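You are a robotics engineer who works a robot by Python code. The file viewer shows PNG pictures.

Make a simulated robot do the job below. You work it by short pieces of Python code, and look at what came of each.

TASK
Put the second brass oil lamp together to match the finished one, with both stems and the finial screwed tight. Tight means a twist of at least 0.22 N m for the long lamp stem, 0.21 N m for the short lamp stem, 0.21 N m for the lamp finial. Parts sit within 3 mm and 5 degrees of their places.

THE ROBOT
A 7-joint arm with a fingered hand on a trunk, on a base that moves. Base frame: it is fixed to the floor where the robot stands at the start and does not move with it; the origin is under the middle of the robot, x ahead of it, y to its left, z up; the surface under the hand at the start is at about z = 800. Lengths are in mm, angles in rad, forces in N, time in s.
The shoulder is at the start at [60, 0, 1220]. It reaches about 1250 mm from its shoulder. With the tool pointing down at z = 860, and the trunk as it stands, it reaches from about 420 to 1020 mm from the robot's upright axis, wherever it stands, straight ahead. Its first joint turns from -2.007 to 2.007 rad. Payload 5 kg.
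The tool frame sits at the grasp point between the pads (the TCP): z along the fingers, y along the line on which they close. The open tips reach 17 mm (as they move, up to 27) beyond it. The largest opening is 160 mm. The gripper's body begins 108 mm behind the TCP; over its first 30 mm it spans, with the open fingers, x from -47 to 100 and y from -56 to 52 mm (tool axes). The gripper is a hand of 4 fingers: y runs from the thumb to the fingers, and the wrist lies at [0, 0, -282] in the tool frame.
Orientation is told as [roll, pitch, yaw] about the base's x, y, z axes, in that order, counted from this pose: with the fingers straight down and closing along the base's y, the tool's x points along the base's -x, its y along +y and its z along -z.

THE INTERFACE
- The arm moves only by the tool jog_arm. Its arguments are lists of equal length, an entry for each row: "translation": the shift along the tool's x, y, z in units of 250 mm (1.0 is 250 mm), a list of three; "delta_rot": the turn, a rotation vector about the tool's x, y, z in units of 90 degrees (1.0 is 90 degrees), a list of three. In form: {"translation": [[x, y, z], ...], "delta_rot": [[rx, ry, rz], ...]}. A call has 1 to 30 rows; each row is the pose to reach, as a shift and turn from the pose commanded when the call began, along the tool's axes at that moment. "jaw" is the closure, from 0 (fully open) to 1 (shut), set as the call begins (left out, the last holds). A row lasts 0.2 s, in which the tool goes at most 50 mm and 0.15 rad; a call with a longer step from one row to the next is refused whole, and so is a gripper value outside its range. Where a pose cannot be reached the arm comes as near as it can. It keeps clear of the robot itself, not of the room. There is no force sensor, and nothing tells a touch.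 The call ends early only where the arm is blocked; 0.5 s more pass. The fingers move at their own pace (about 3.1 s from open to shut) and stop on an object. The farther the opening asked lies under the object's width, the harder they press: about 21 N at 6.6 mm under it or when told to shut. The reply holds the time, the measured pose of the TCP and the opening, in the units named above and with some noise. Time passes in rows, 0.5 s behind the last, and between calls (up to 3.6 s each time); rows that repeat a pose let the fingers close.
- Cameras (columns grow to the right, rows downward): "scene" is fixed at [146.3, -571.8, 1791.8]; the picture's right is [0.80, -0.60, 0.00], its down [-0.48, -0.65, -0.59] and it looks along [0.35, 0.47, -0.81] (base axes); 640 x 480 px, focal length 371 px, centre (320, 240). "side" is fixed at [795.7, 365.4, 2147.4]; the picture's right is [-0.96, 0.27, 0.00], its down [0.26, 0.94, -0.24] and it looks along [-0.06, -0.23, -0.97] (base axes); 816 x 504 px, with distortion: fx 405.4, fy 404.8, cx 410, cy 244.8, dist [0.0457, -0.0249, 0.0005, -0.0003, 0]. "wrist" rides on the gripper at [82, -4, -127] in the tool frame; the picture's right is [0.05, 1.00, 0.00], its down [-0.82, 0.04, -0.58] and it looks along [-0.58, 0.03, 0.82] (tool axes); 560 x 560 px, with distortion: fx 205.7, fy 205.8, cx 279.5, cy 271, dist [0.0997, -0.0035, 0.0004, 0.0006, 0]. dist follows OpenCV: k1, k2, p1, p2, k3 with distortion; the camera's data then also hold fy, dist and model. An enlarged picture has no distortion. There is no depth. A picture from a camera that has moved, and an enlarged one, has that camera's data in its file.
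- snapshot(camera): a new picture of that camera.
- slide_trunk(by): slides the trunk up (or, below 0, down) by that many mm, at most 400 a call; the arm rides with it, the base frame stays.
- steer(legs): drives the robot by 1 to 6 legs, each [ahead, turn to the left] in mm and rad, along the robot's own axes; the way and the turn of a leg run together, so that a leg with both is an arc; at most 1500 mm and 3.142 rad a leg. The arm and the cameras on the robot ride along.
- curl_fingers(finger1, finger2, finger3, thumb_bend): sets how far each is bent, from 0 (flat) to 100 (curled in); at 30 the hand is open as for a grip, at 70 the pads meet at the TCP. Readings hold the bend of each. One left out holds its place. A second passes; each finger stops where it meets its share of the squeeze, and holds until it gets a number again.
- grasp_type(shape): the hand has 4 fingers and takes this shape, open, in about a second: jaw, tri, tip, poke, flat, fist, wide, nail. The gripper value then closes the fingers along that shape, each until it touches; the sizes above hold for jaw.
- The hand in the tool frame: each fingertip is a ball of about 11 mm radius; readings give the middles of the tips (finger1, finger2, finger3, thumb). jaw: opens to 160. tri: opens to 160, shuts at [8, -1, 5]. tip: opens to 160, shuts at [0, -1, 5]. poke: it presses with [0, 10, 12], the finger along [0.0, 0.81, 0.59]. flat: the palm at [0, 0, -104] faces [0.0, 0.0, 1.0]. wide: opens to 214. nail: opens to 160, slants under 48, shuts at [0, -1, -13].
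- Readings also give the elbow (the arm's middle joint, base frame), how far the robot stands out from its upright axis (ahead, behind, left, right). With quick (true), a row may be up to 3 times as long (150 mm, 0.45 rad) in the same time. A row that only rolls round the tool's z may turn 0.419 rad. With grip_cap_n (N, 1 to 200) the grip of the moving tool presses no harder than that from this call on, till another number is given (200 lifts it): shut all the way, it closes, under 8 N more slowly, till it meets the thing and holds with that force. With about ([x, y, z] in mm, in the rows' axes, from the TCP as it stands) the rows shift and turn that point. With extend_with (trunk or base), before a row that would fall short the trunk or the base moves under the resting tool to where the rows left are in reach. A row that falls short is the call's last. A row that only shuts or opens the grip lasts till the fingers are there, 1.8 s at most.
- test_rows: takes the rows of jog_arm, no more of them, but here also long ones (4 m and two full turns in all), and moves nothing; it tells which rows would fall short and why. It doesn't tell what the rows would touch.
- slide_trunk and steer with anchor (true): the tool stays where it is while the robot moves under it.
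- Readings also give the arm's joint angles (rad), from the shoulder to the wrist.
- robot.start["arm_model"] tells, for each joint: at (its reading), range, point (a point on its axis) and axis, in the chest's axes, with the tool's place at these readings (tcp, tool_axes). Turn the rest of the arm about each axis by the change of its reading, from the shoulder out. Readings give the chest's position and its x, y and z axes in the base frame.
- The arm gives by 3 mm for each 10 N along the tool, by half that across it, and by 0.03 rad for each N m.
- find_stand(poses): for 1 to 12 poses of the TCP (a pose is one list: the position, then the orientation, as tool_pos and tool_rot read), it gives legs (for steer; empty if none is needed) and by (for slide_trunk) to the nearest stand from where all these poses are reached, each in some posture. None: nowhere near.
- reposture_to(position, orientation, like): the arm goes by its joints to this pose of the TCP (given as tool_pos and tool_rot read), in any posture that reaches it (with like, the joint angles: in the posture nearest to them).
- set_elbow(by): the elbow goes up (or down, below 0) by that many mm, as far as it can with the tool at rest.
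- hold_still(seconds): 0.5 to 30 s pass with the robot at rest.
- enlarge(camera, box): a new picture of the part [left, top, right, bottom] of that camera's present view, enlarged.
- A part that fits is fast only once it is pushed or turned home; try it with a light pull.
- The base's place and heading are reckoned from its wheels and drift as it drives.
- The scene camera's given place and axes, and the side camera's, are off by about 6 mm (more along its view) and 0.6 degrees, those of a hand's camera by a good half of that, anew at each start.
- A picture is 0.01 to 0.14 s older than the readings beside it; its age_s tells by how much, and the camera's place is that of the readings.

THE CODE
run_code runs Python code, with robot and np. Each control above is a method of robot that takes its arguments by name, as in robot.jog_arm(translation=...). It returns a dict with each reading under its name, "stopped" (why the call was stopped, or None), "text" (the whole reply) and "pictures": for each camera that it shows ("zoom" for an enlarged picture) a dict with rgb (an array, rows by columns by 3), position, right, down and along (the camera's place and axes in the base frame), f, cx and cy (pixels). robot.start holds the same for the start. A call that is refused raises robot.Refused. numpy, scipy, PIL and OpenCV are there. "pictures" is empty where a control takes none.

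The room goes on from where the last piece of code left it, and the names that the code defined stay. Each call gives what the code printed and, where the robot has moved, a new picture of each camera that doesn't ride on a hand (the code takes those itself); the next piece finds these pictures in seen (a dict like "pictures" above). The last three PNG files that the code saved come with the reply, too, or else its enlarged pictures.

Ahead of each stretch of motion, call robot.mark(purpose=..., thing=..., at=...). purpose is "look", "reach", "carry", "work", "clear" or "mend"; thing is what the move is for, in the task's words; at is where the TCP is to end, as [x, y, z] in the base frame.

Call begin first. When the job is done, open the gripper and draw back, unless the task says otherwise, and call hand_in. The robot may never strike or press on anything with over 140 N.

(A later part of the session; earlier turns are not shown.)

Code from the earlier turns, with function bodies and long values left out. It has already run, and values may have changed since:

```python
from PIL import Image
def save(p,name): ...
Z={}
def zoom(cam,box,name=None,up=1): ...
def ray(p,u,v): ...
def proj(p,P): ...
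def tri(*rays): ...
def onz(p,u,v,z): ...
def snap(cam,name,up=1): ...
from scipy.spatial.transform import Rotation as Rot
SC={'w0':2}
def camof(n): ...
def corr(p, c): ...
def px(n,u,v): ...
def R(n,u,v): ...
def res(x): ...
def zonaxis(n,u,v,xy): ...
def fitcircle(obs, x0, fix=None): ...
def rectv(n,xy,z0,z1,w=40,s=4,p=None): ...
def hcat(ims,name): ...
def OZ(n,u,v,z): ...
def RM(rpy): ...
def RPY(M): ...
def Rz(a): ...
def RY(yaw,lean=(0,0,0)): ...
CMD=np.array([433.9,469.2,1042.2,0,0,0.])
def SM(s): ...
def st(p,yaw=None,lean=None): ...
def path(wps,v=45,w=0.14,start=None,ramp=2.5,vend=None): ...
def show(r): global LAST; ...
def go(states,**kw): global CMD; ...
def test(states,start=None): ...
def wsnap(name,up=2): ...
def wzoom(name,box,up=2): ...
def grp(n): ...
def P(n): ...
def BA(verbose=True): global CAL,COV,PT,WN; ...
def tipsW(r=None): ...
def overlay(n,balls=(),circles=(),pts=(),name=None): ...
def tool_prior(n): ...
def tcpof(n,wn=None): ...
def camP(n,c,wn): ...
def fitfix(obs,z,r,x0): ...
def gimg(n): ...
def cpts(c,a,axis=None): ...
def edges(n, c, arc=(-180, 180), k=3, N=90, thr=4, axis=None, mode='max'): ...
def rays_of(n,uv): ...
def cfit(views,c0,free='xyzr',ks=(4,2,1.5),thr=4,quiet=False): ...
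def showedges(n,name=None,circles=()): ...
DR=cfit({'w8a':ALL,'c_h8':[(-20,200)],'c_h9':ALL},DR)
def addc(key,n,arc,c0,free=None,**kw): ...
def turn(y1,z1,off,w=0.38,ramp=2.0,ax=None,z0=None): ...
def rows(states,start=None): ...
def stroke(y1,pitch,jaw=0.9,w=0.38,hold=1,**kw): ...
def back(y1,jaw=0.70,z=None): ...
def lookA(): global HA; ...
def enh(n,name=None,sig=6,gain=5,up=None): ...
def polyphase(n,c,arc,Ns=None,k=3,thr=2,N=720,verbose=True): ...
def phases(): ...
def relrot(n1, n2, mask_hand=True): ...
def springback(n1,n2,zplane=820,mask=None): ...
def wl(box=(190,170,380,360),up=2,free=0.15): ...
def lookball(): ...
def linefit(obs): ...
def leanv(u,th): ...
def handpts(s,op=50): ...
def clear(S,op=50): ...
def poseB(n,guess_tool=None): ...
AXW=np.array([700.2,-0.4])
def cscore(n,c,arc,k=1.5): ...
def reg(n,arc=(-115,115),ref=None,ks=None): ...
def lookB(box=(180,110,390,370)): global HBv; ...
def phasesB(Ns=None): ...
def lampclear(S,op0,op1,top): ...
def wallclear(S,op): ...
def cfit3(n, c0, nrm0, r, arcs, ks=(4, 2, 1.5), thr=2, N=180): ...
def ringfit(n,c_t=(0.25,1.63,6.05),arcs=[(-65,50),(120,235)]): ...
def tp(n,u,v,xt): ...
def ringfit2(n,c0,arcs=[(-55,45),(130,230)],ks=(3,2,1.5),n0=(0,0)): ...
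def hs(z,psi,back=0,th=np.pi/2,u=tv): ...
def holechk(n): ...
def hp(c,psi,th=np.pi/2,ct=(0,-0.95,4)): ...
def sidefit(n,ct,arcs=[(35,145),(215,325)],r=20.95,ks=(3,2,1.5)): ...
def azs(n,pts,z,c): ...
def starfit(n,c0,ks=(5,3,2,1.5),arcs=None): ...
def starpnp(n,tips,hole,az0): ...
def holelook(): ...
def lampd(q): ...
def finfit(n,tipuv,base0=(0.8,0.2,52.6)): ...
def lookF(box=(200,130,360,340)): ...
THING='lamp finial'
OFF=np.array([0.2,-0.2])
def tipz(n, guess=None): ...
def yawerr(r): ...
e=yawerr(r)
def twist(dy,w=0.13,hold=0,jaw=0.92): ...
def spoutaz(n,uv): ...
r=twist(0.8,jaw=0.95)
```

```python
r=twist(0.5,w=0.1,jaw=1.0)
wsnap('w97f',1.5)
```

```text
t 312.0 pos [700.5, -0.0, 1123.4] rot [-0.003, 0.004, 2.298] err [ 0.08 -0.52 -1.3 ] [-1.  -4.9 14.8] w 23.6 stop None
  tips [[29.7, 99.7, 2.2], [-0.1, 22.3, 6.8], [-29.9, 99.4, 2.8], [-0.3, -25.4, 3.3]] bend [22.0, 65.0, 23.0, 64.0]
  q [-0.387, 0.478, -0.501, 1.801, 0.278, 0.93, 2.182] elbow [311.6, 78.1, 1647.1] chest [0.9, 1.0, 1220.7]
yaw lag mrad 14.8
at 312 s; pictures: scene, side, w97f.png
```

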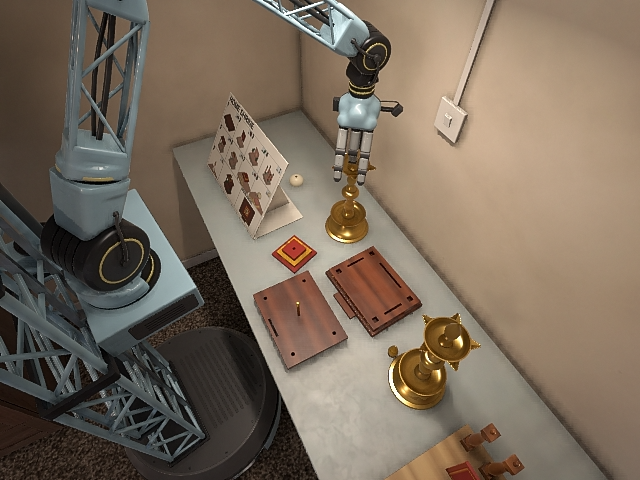

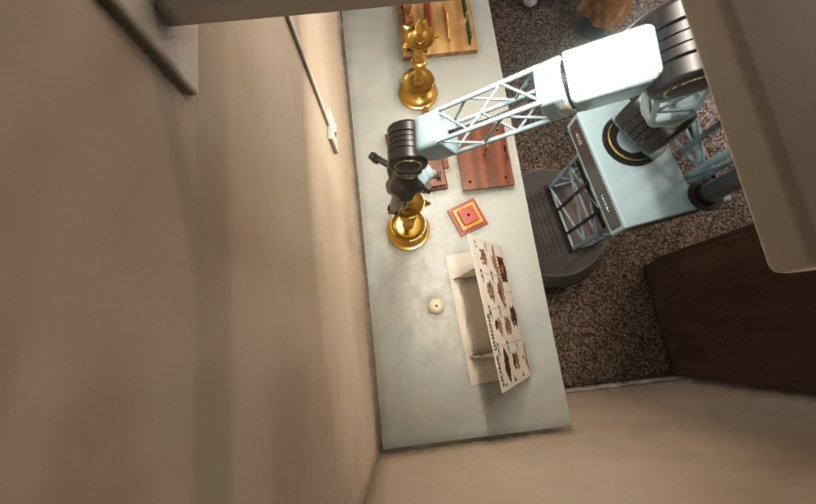

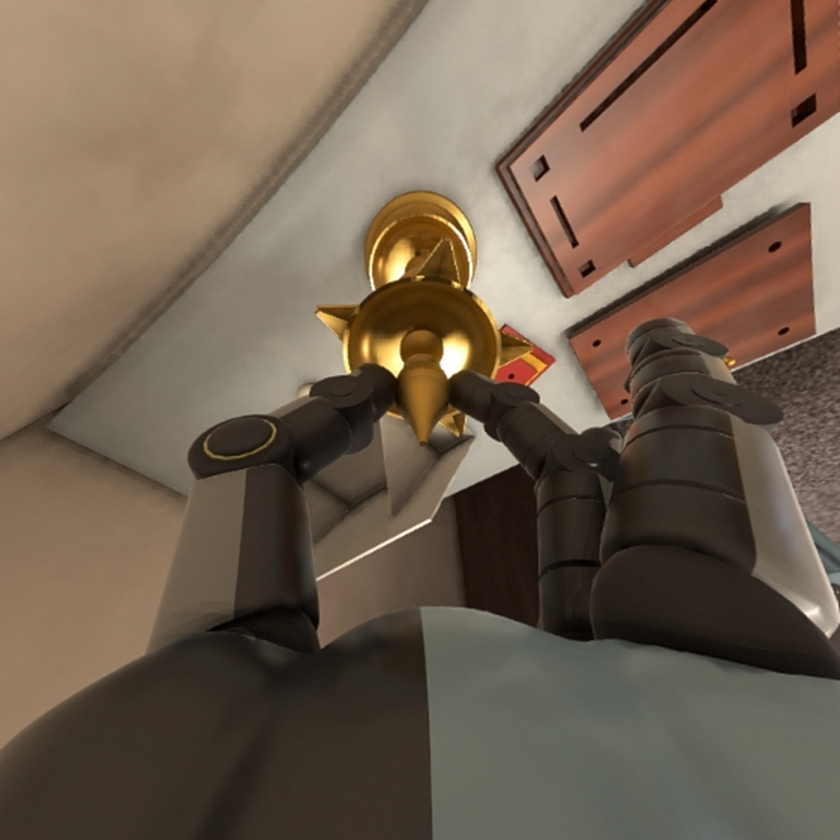

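```python
robot.mark(purpose='clear',thing='lamp finial',at=[690,0,1230])
r=go([CMD.copy()],jaw=0.55)
wsnap('w98f',1.5)
mk=np.zeros((560,560),np.uint8); mk[:205,300:]=255; mk[:255,:205]=255; mk[:120]=255; mk[110:300,205:325]=0
springback('w97f','w98f',mask=mk)
print('yaw lag',yawerr(r))
```

```text
t 313.7 pos [700.2, -0.2, 1125.1] rot [-0.002, 0.004, 2.286] err [-0.22 -0.72  0.4 ] [-1.7 -4.1  2.8] w 70.7 stop None
  tips [[30.4, 124.2, -14.6], [0.1, 46.4, 6.1], [-30.0, 124.1, -14.9], [0.1, -48.5, 4.0]] bend [1.0, 52.0, 1.0, 52.0]
  q [-0.389, 0.476, -0.504, 1.799, 0.278, 0.934, 2.192] elbow [311.6, 78.1, 1647.1] chest [0.6, 1.1, 1220.8]
moved [-0.55  0.69  1.74] turned mrad [ -1.82  -3.2  -11.71] n 50 med 0.41 -> twist N m 0.39
yaw lag 2.818688129261106
at 314 s; pictures: scene, side, w98f.png
```

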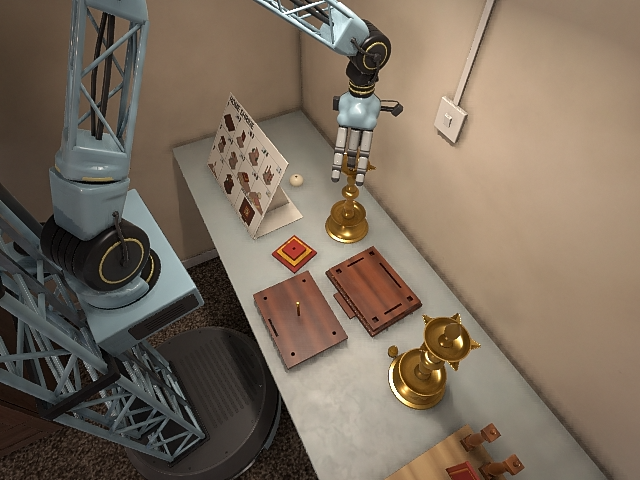

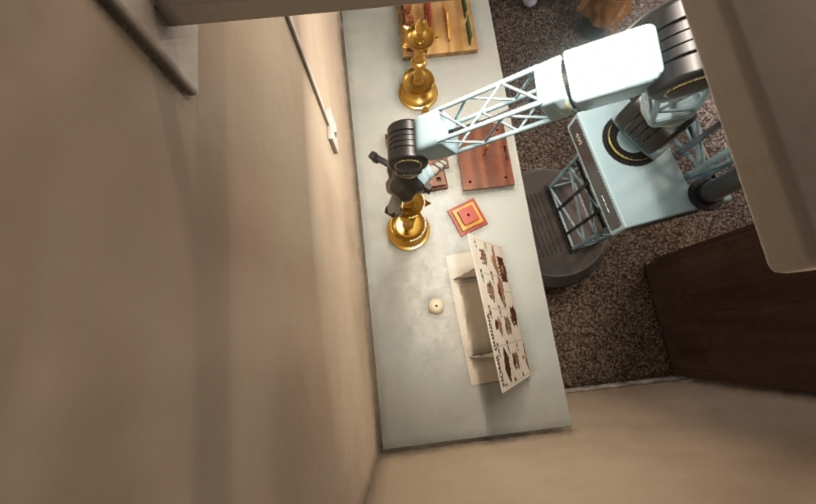

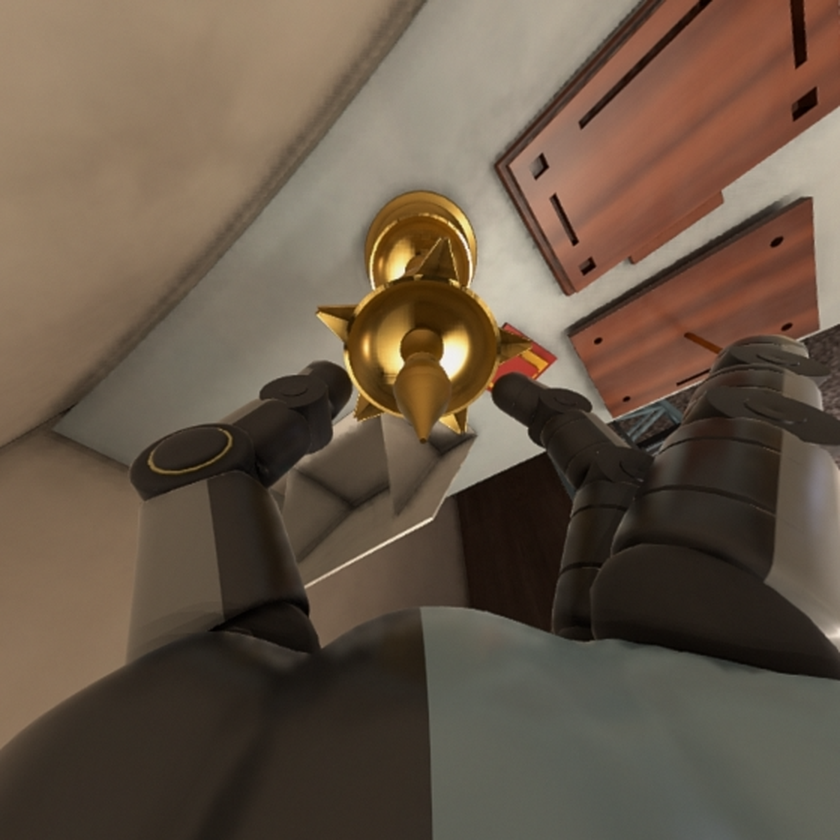

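```python
S=path([st([699,0,1185]),st([660,25,1235],CMD[3]+0.25),st([590,70,1250],CMD[3]+0.7)],v=38,ramp=2.5); test(S)
robot.mark(purpose='clear',thing='second brass oil lamp',at=S[-1][:3].tolist())
r=go(S,jaw=0.0)
zoom('scene',[285,135,435,248],'c_end',1.5)
zoom('side',[365,175,455,255],'s_end',1.3); SC['s_end']=1.3
```

```text
9 every row is in reach
fingertips at the last pose, as now bent (base frame): [[599.0, -58.0, 1263.0], [582.0, 24.0, 1243.0], [540.0, -49.0, 1264.0], [597.0, 117.0, 1245.0]]
t 316.1 pos [590.9, 71.3, 1249.5] rot [0.0, -0.002, 2.984] err [ 0.9  1.3 -0.5] [0.3 2.  0.8] w 160.0 stop None
  tips [[30.3, 123.7, -13.8], [-0.4, 91.0, 6.7], [-30.0, 124.1, -14.9], [-0.1, -93.1, 5.0]] bend [1.0, 30.0, 1.0, 26.0]
  q [-0.504, 0.14, -0.408, 1.927, 0.063, 1.087, 1.799] elbow [160.7, 41.3, 1708.0] chest [0.8, 1.2, 1220.8]
c_end 4.25 times; it has an f, cx and cy of its own (480, 640, 3) 1576.0 150.1 446.0
s_end 6.29 times; it has an f, cx and cy of its own (504, 816, 3) 2551.0 407.9 439.5
at 316 s; pictures: scene, side, c_end.png, s_end.png
```

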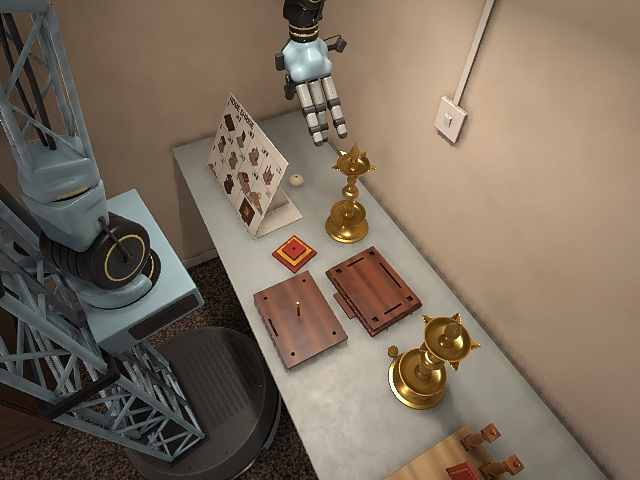

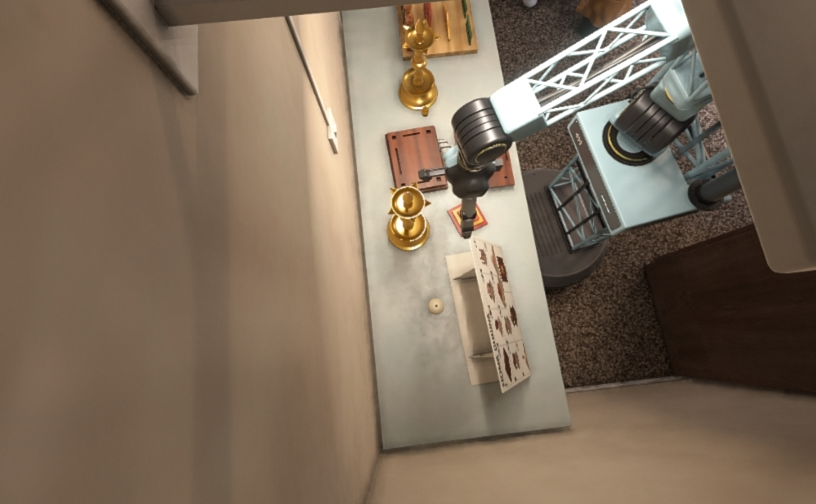

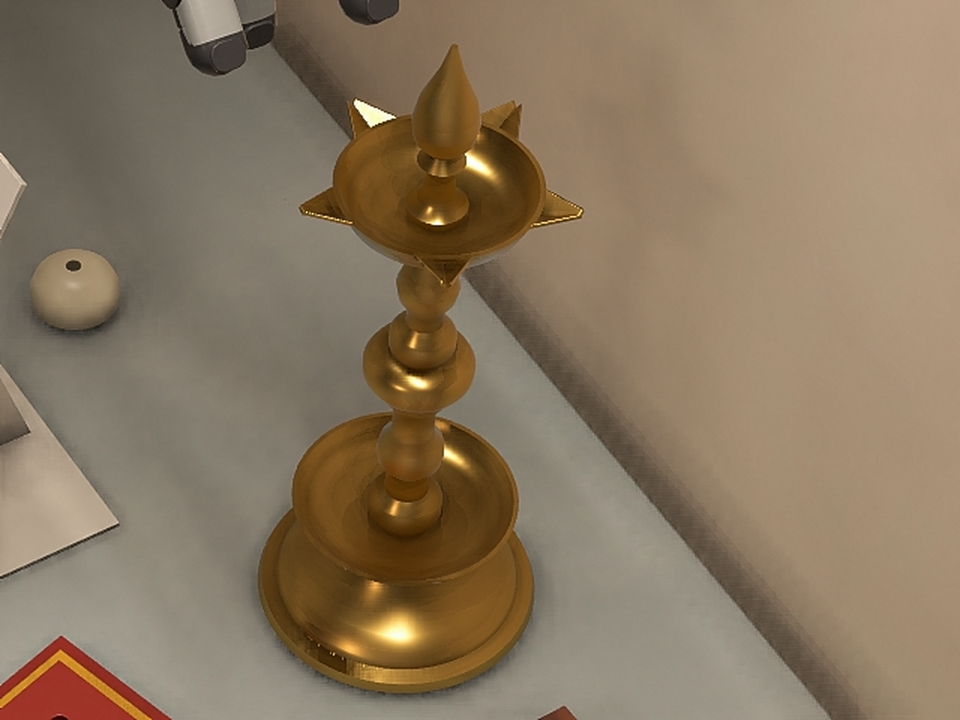

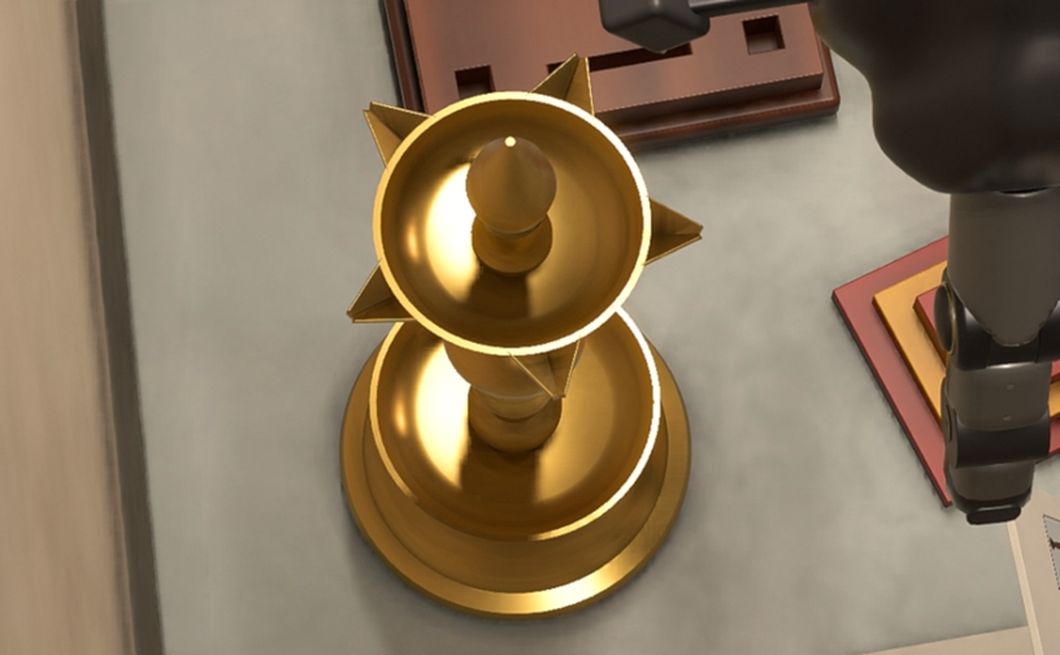

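```python
print('tip',tri(R('c_end',455,46),R('s_end',510.5,142)))
rim=cfit({'c_end':(-70,150),'s_end':(0,360)},np.r_[700,-0.4,1085.5,47.09],'xyz',ks=(2,1.5,1),thr=2)
dish=cfit({'c_end':(-110,110),'s_end':(-110,110)},DR,'xyz',ks=(2,1.5,1),thr=2)
print('rim above dish',rim[2]-dish[2])
azs('s_end',[(580,56),(701,234),(560,396),(349,318),(367,105)],1087.5,AXW)
ims=[]
for cam in ('scene','side'):
    a=np.asarray(robot.start['pictures'][cam]['rgb']).astype(float); b=np.asarray(robot.snapshot(camera=cam)['pictures'][cam]['rgb']).astype(float)
    b*=np.median(a)/np.median(b); d=np.clip(np.abs(a-b).max(2)*3,0,255).astype(np.uint8)
    ims.append(np.concatenate([a.astype(np.uint8),np.stack([d]*3,-1)],1))
Image.fromarray(ims[0]).save('d1.png'); Image.fromarray(ims[1]).save('d2.png')
zoom('scene',[425,85,485,150],'c_sw2',1); old=Image.fromarray(np.asarray(Z['c_sw']['rgb']).astype(np.uint8)); new=Image.open('c_sw2.png')
im=Image.new('RGB',(1280,480)); im.paste(old,(0,0)); im.paste(new,(640,0)); im.save('d3.png')
Image.fromarray(ims[0]).save('d1.png'); Image.fromarray(ims[1]).save('d2.png')
```

```text
tip (array([ 700.37,   -0.6 , 1159.91]), [0.26067521589249354, 0.2606752158924078])
  circle [ 700.09   -0.64 1084.99   47.09] n 144 med 0.16
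  circle [700.07  -0.41 874.84  57.97] n 110 med 0.2
rim above dish 210.14671557888096
s_end [700.37  -0.27] [-126.9  160.2   89.3   16.9  -55.7] [17.1 16.2 17.3 16.9 16.3] [63.7 64.  63.7 64.2 64.3]
c_sw2 7.38 times; it has an f, cx and cy of its own (480, 640, 3) 2739.8 -676.9 1144.6
at 316 s; pictures: d3.png, d1.png, d2.png
```

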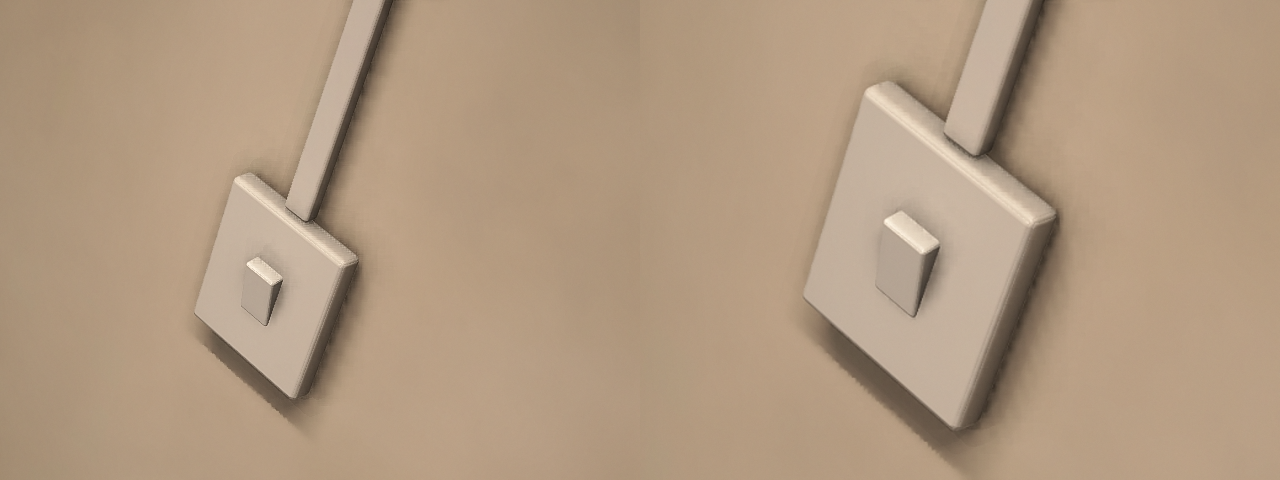

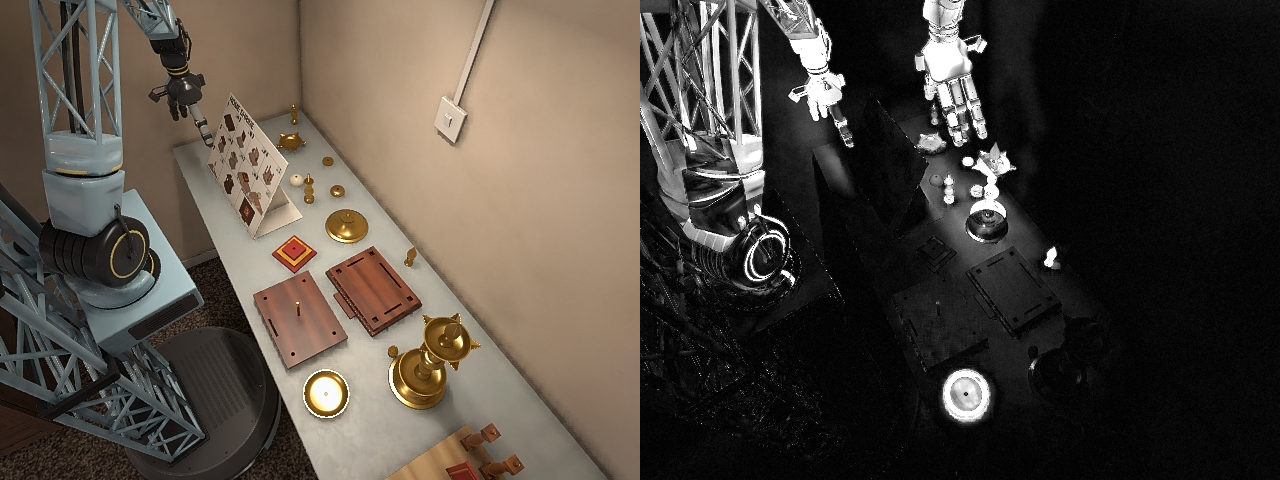

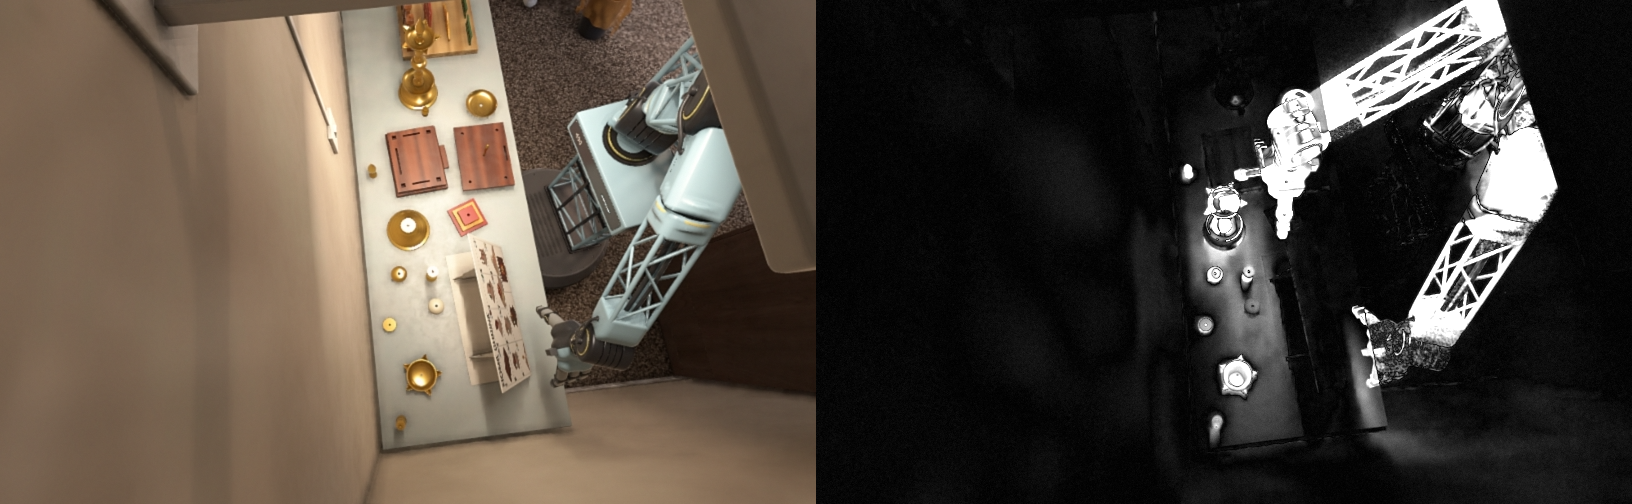

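Request:
hand_in()

```text
Handed in.
```

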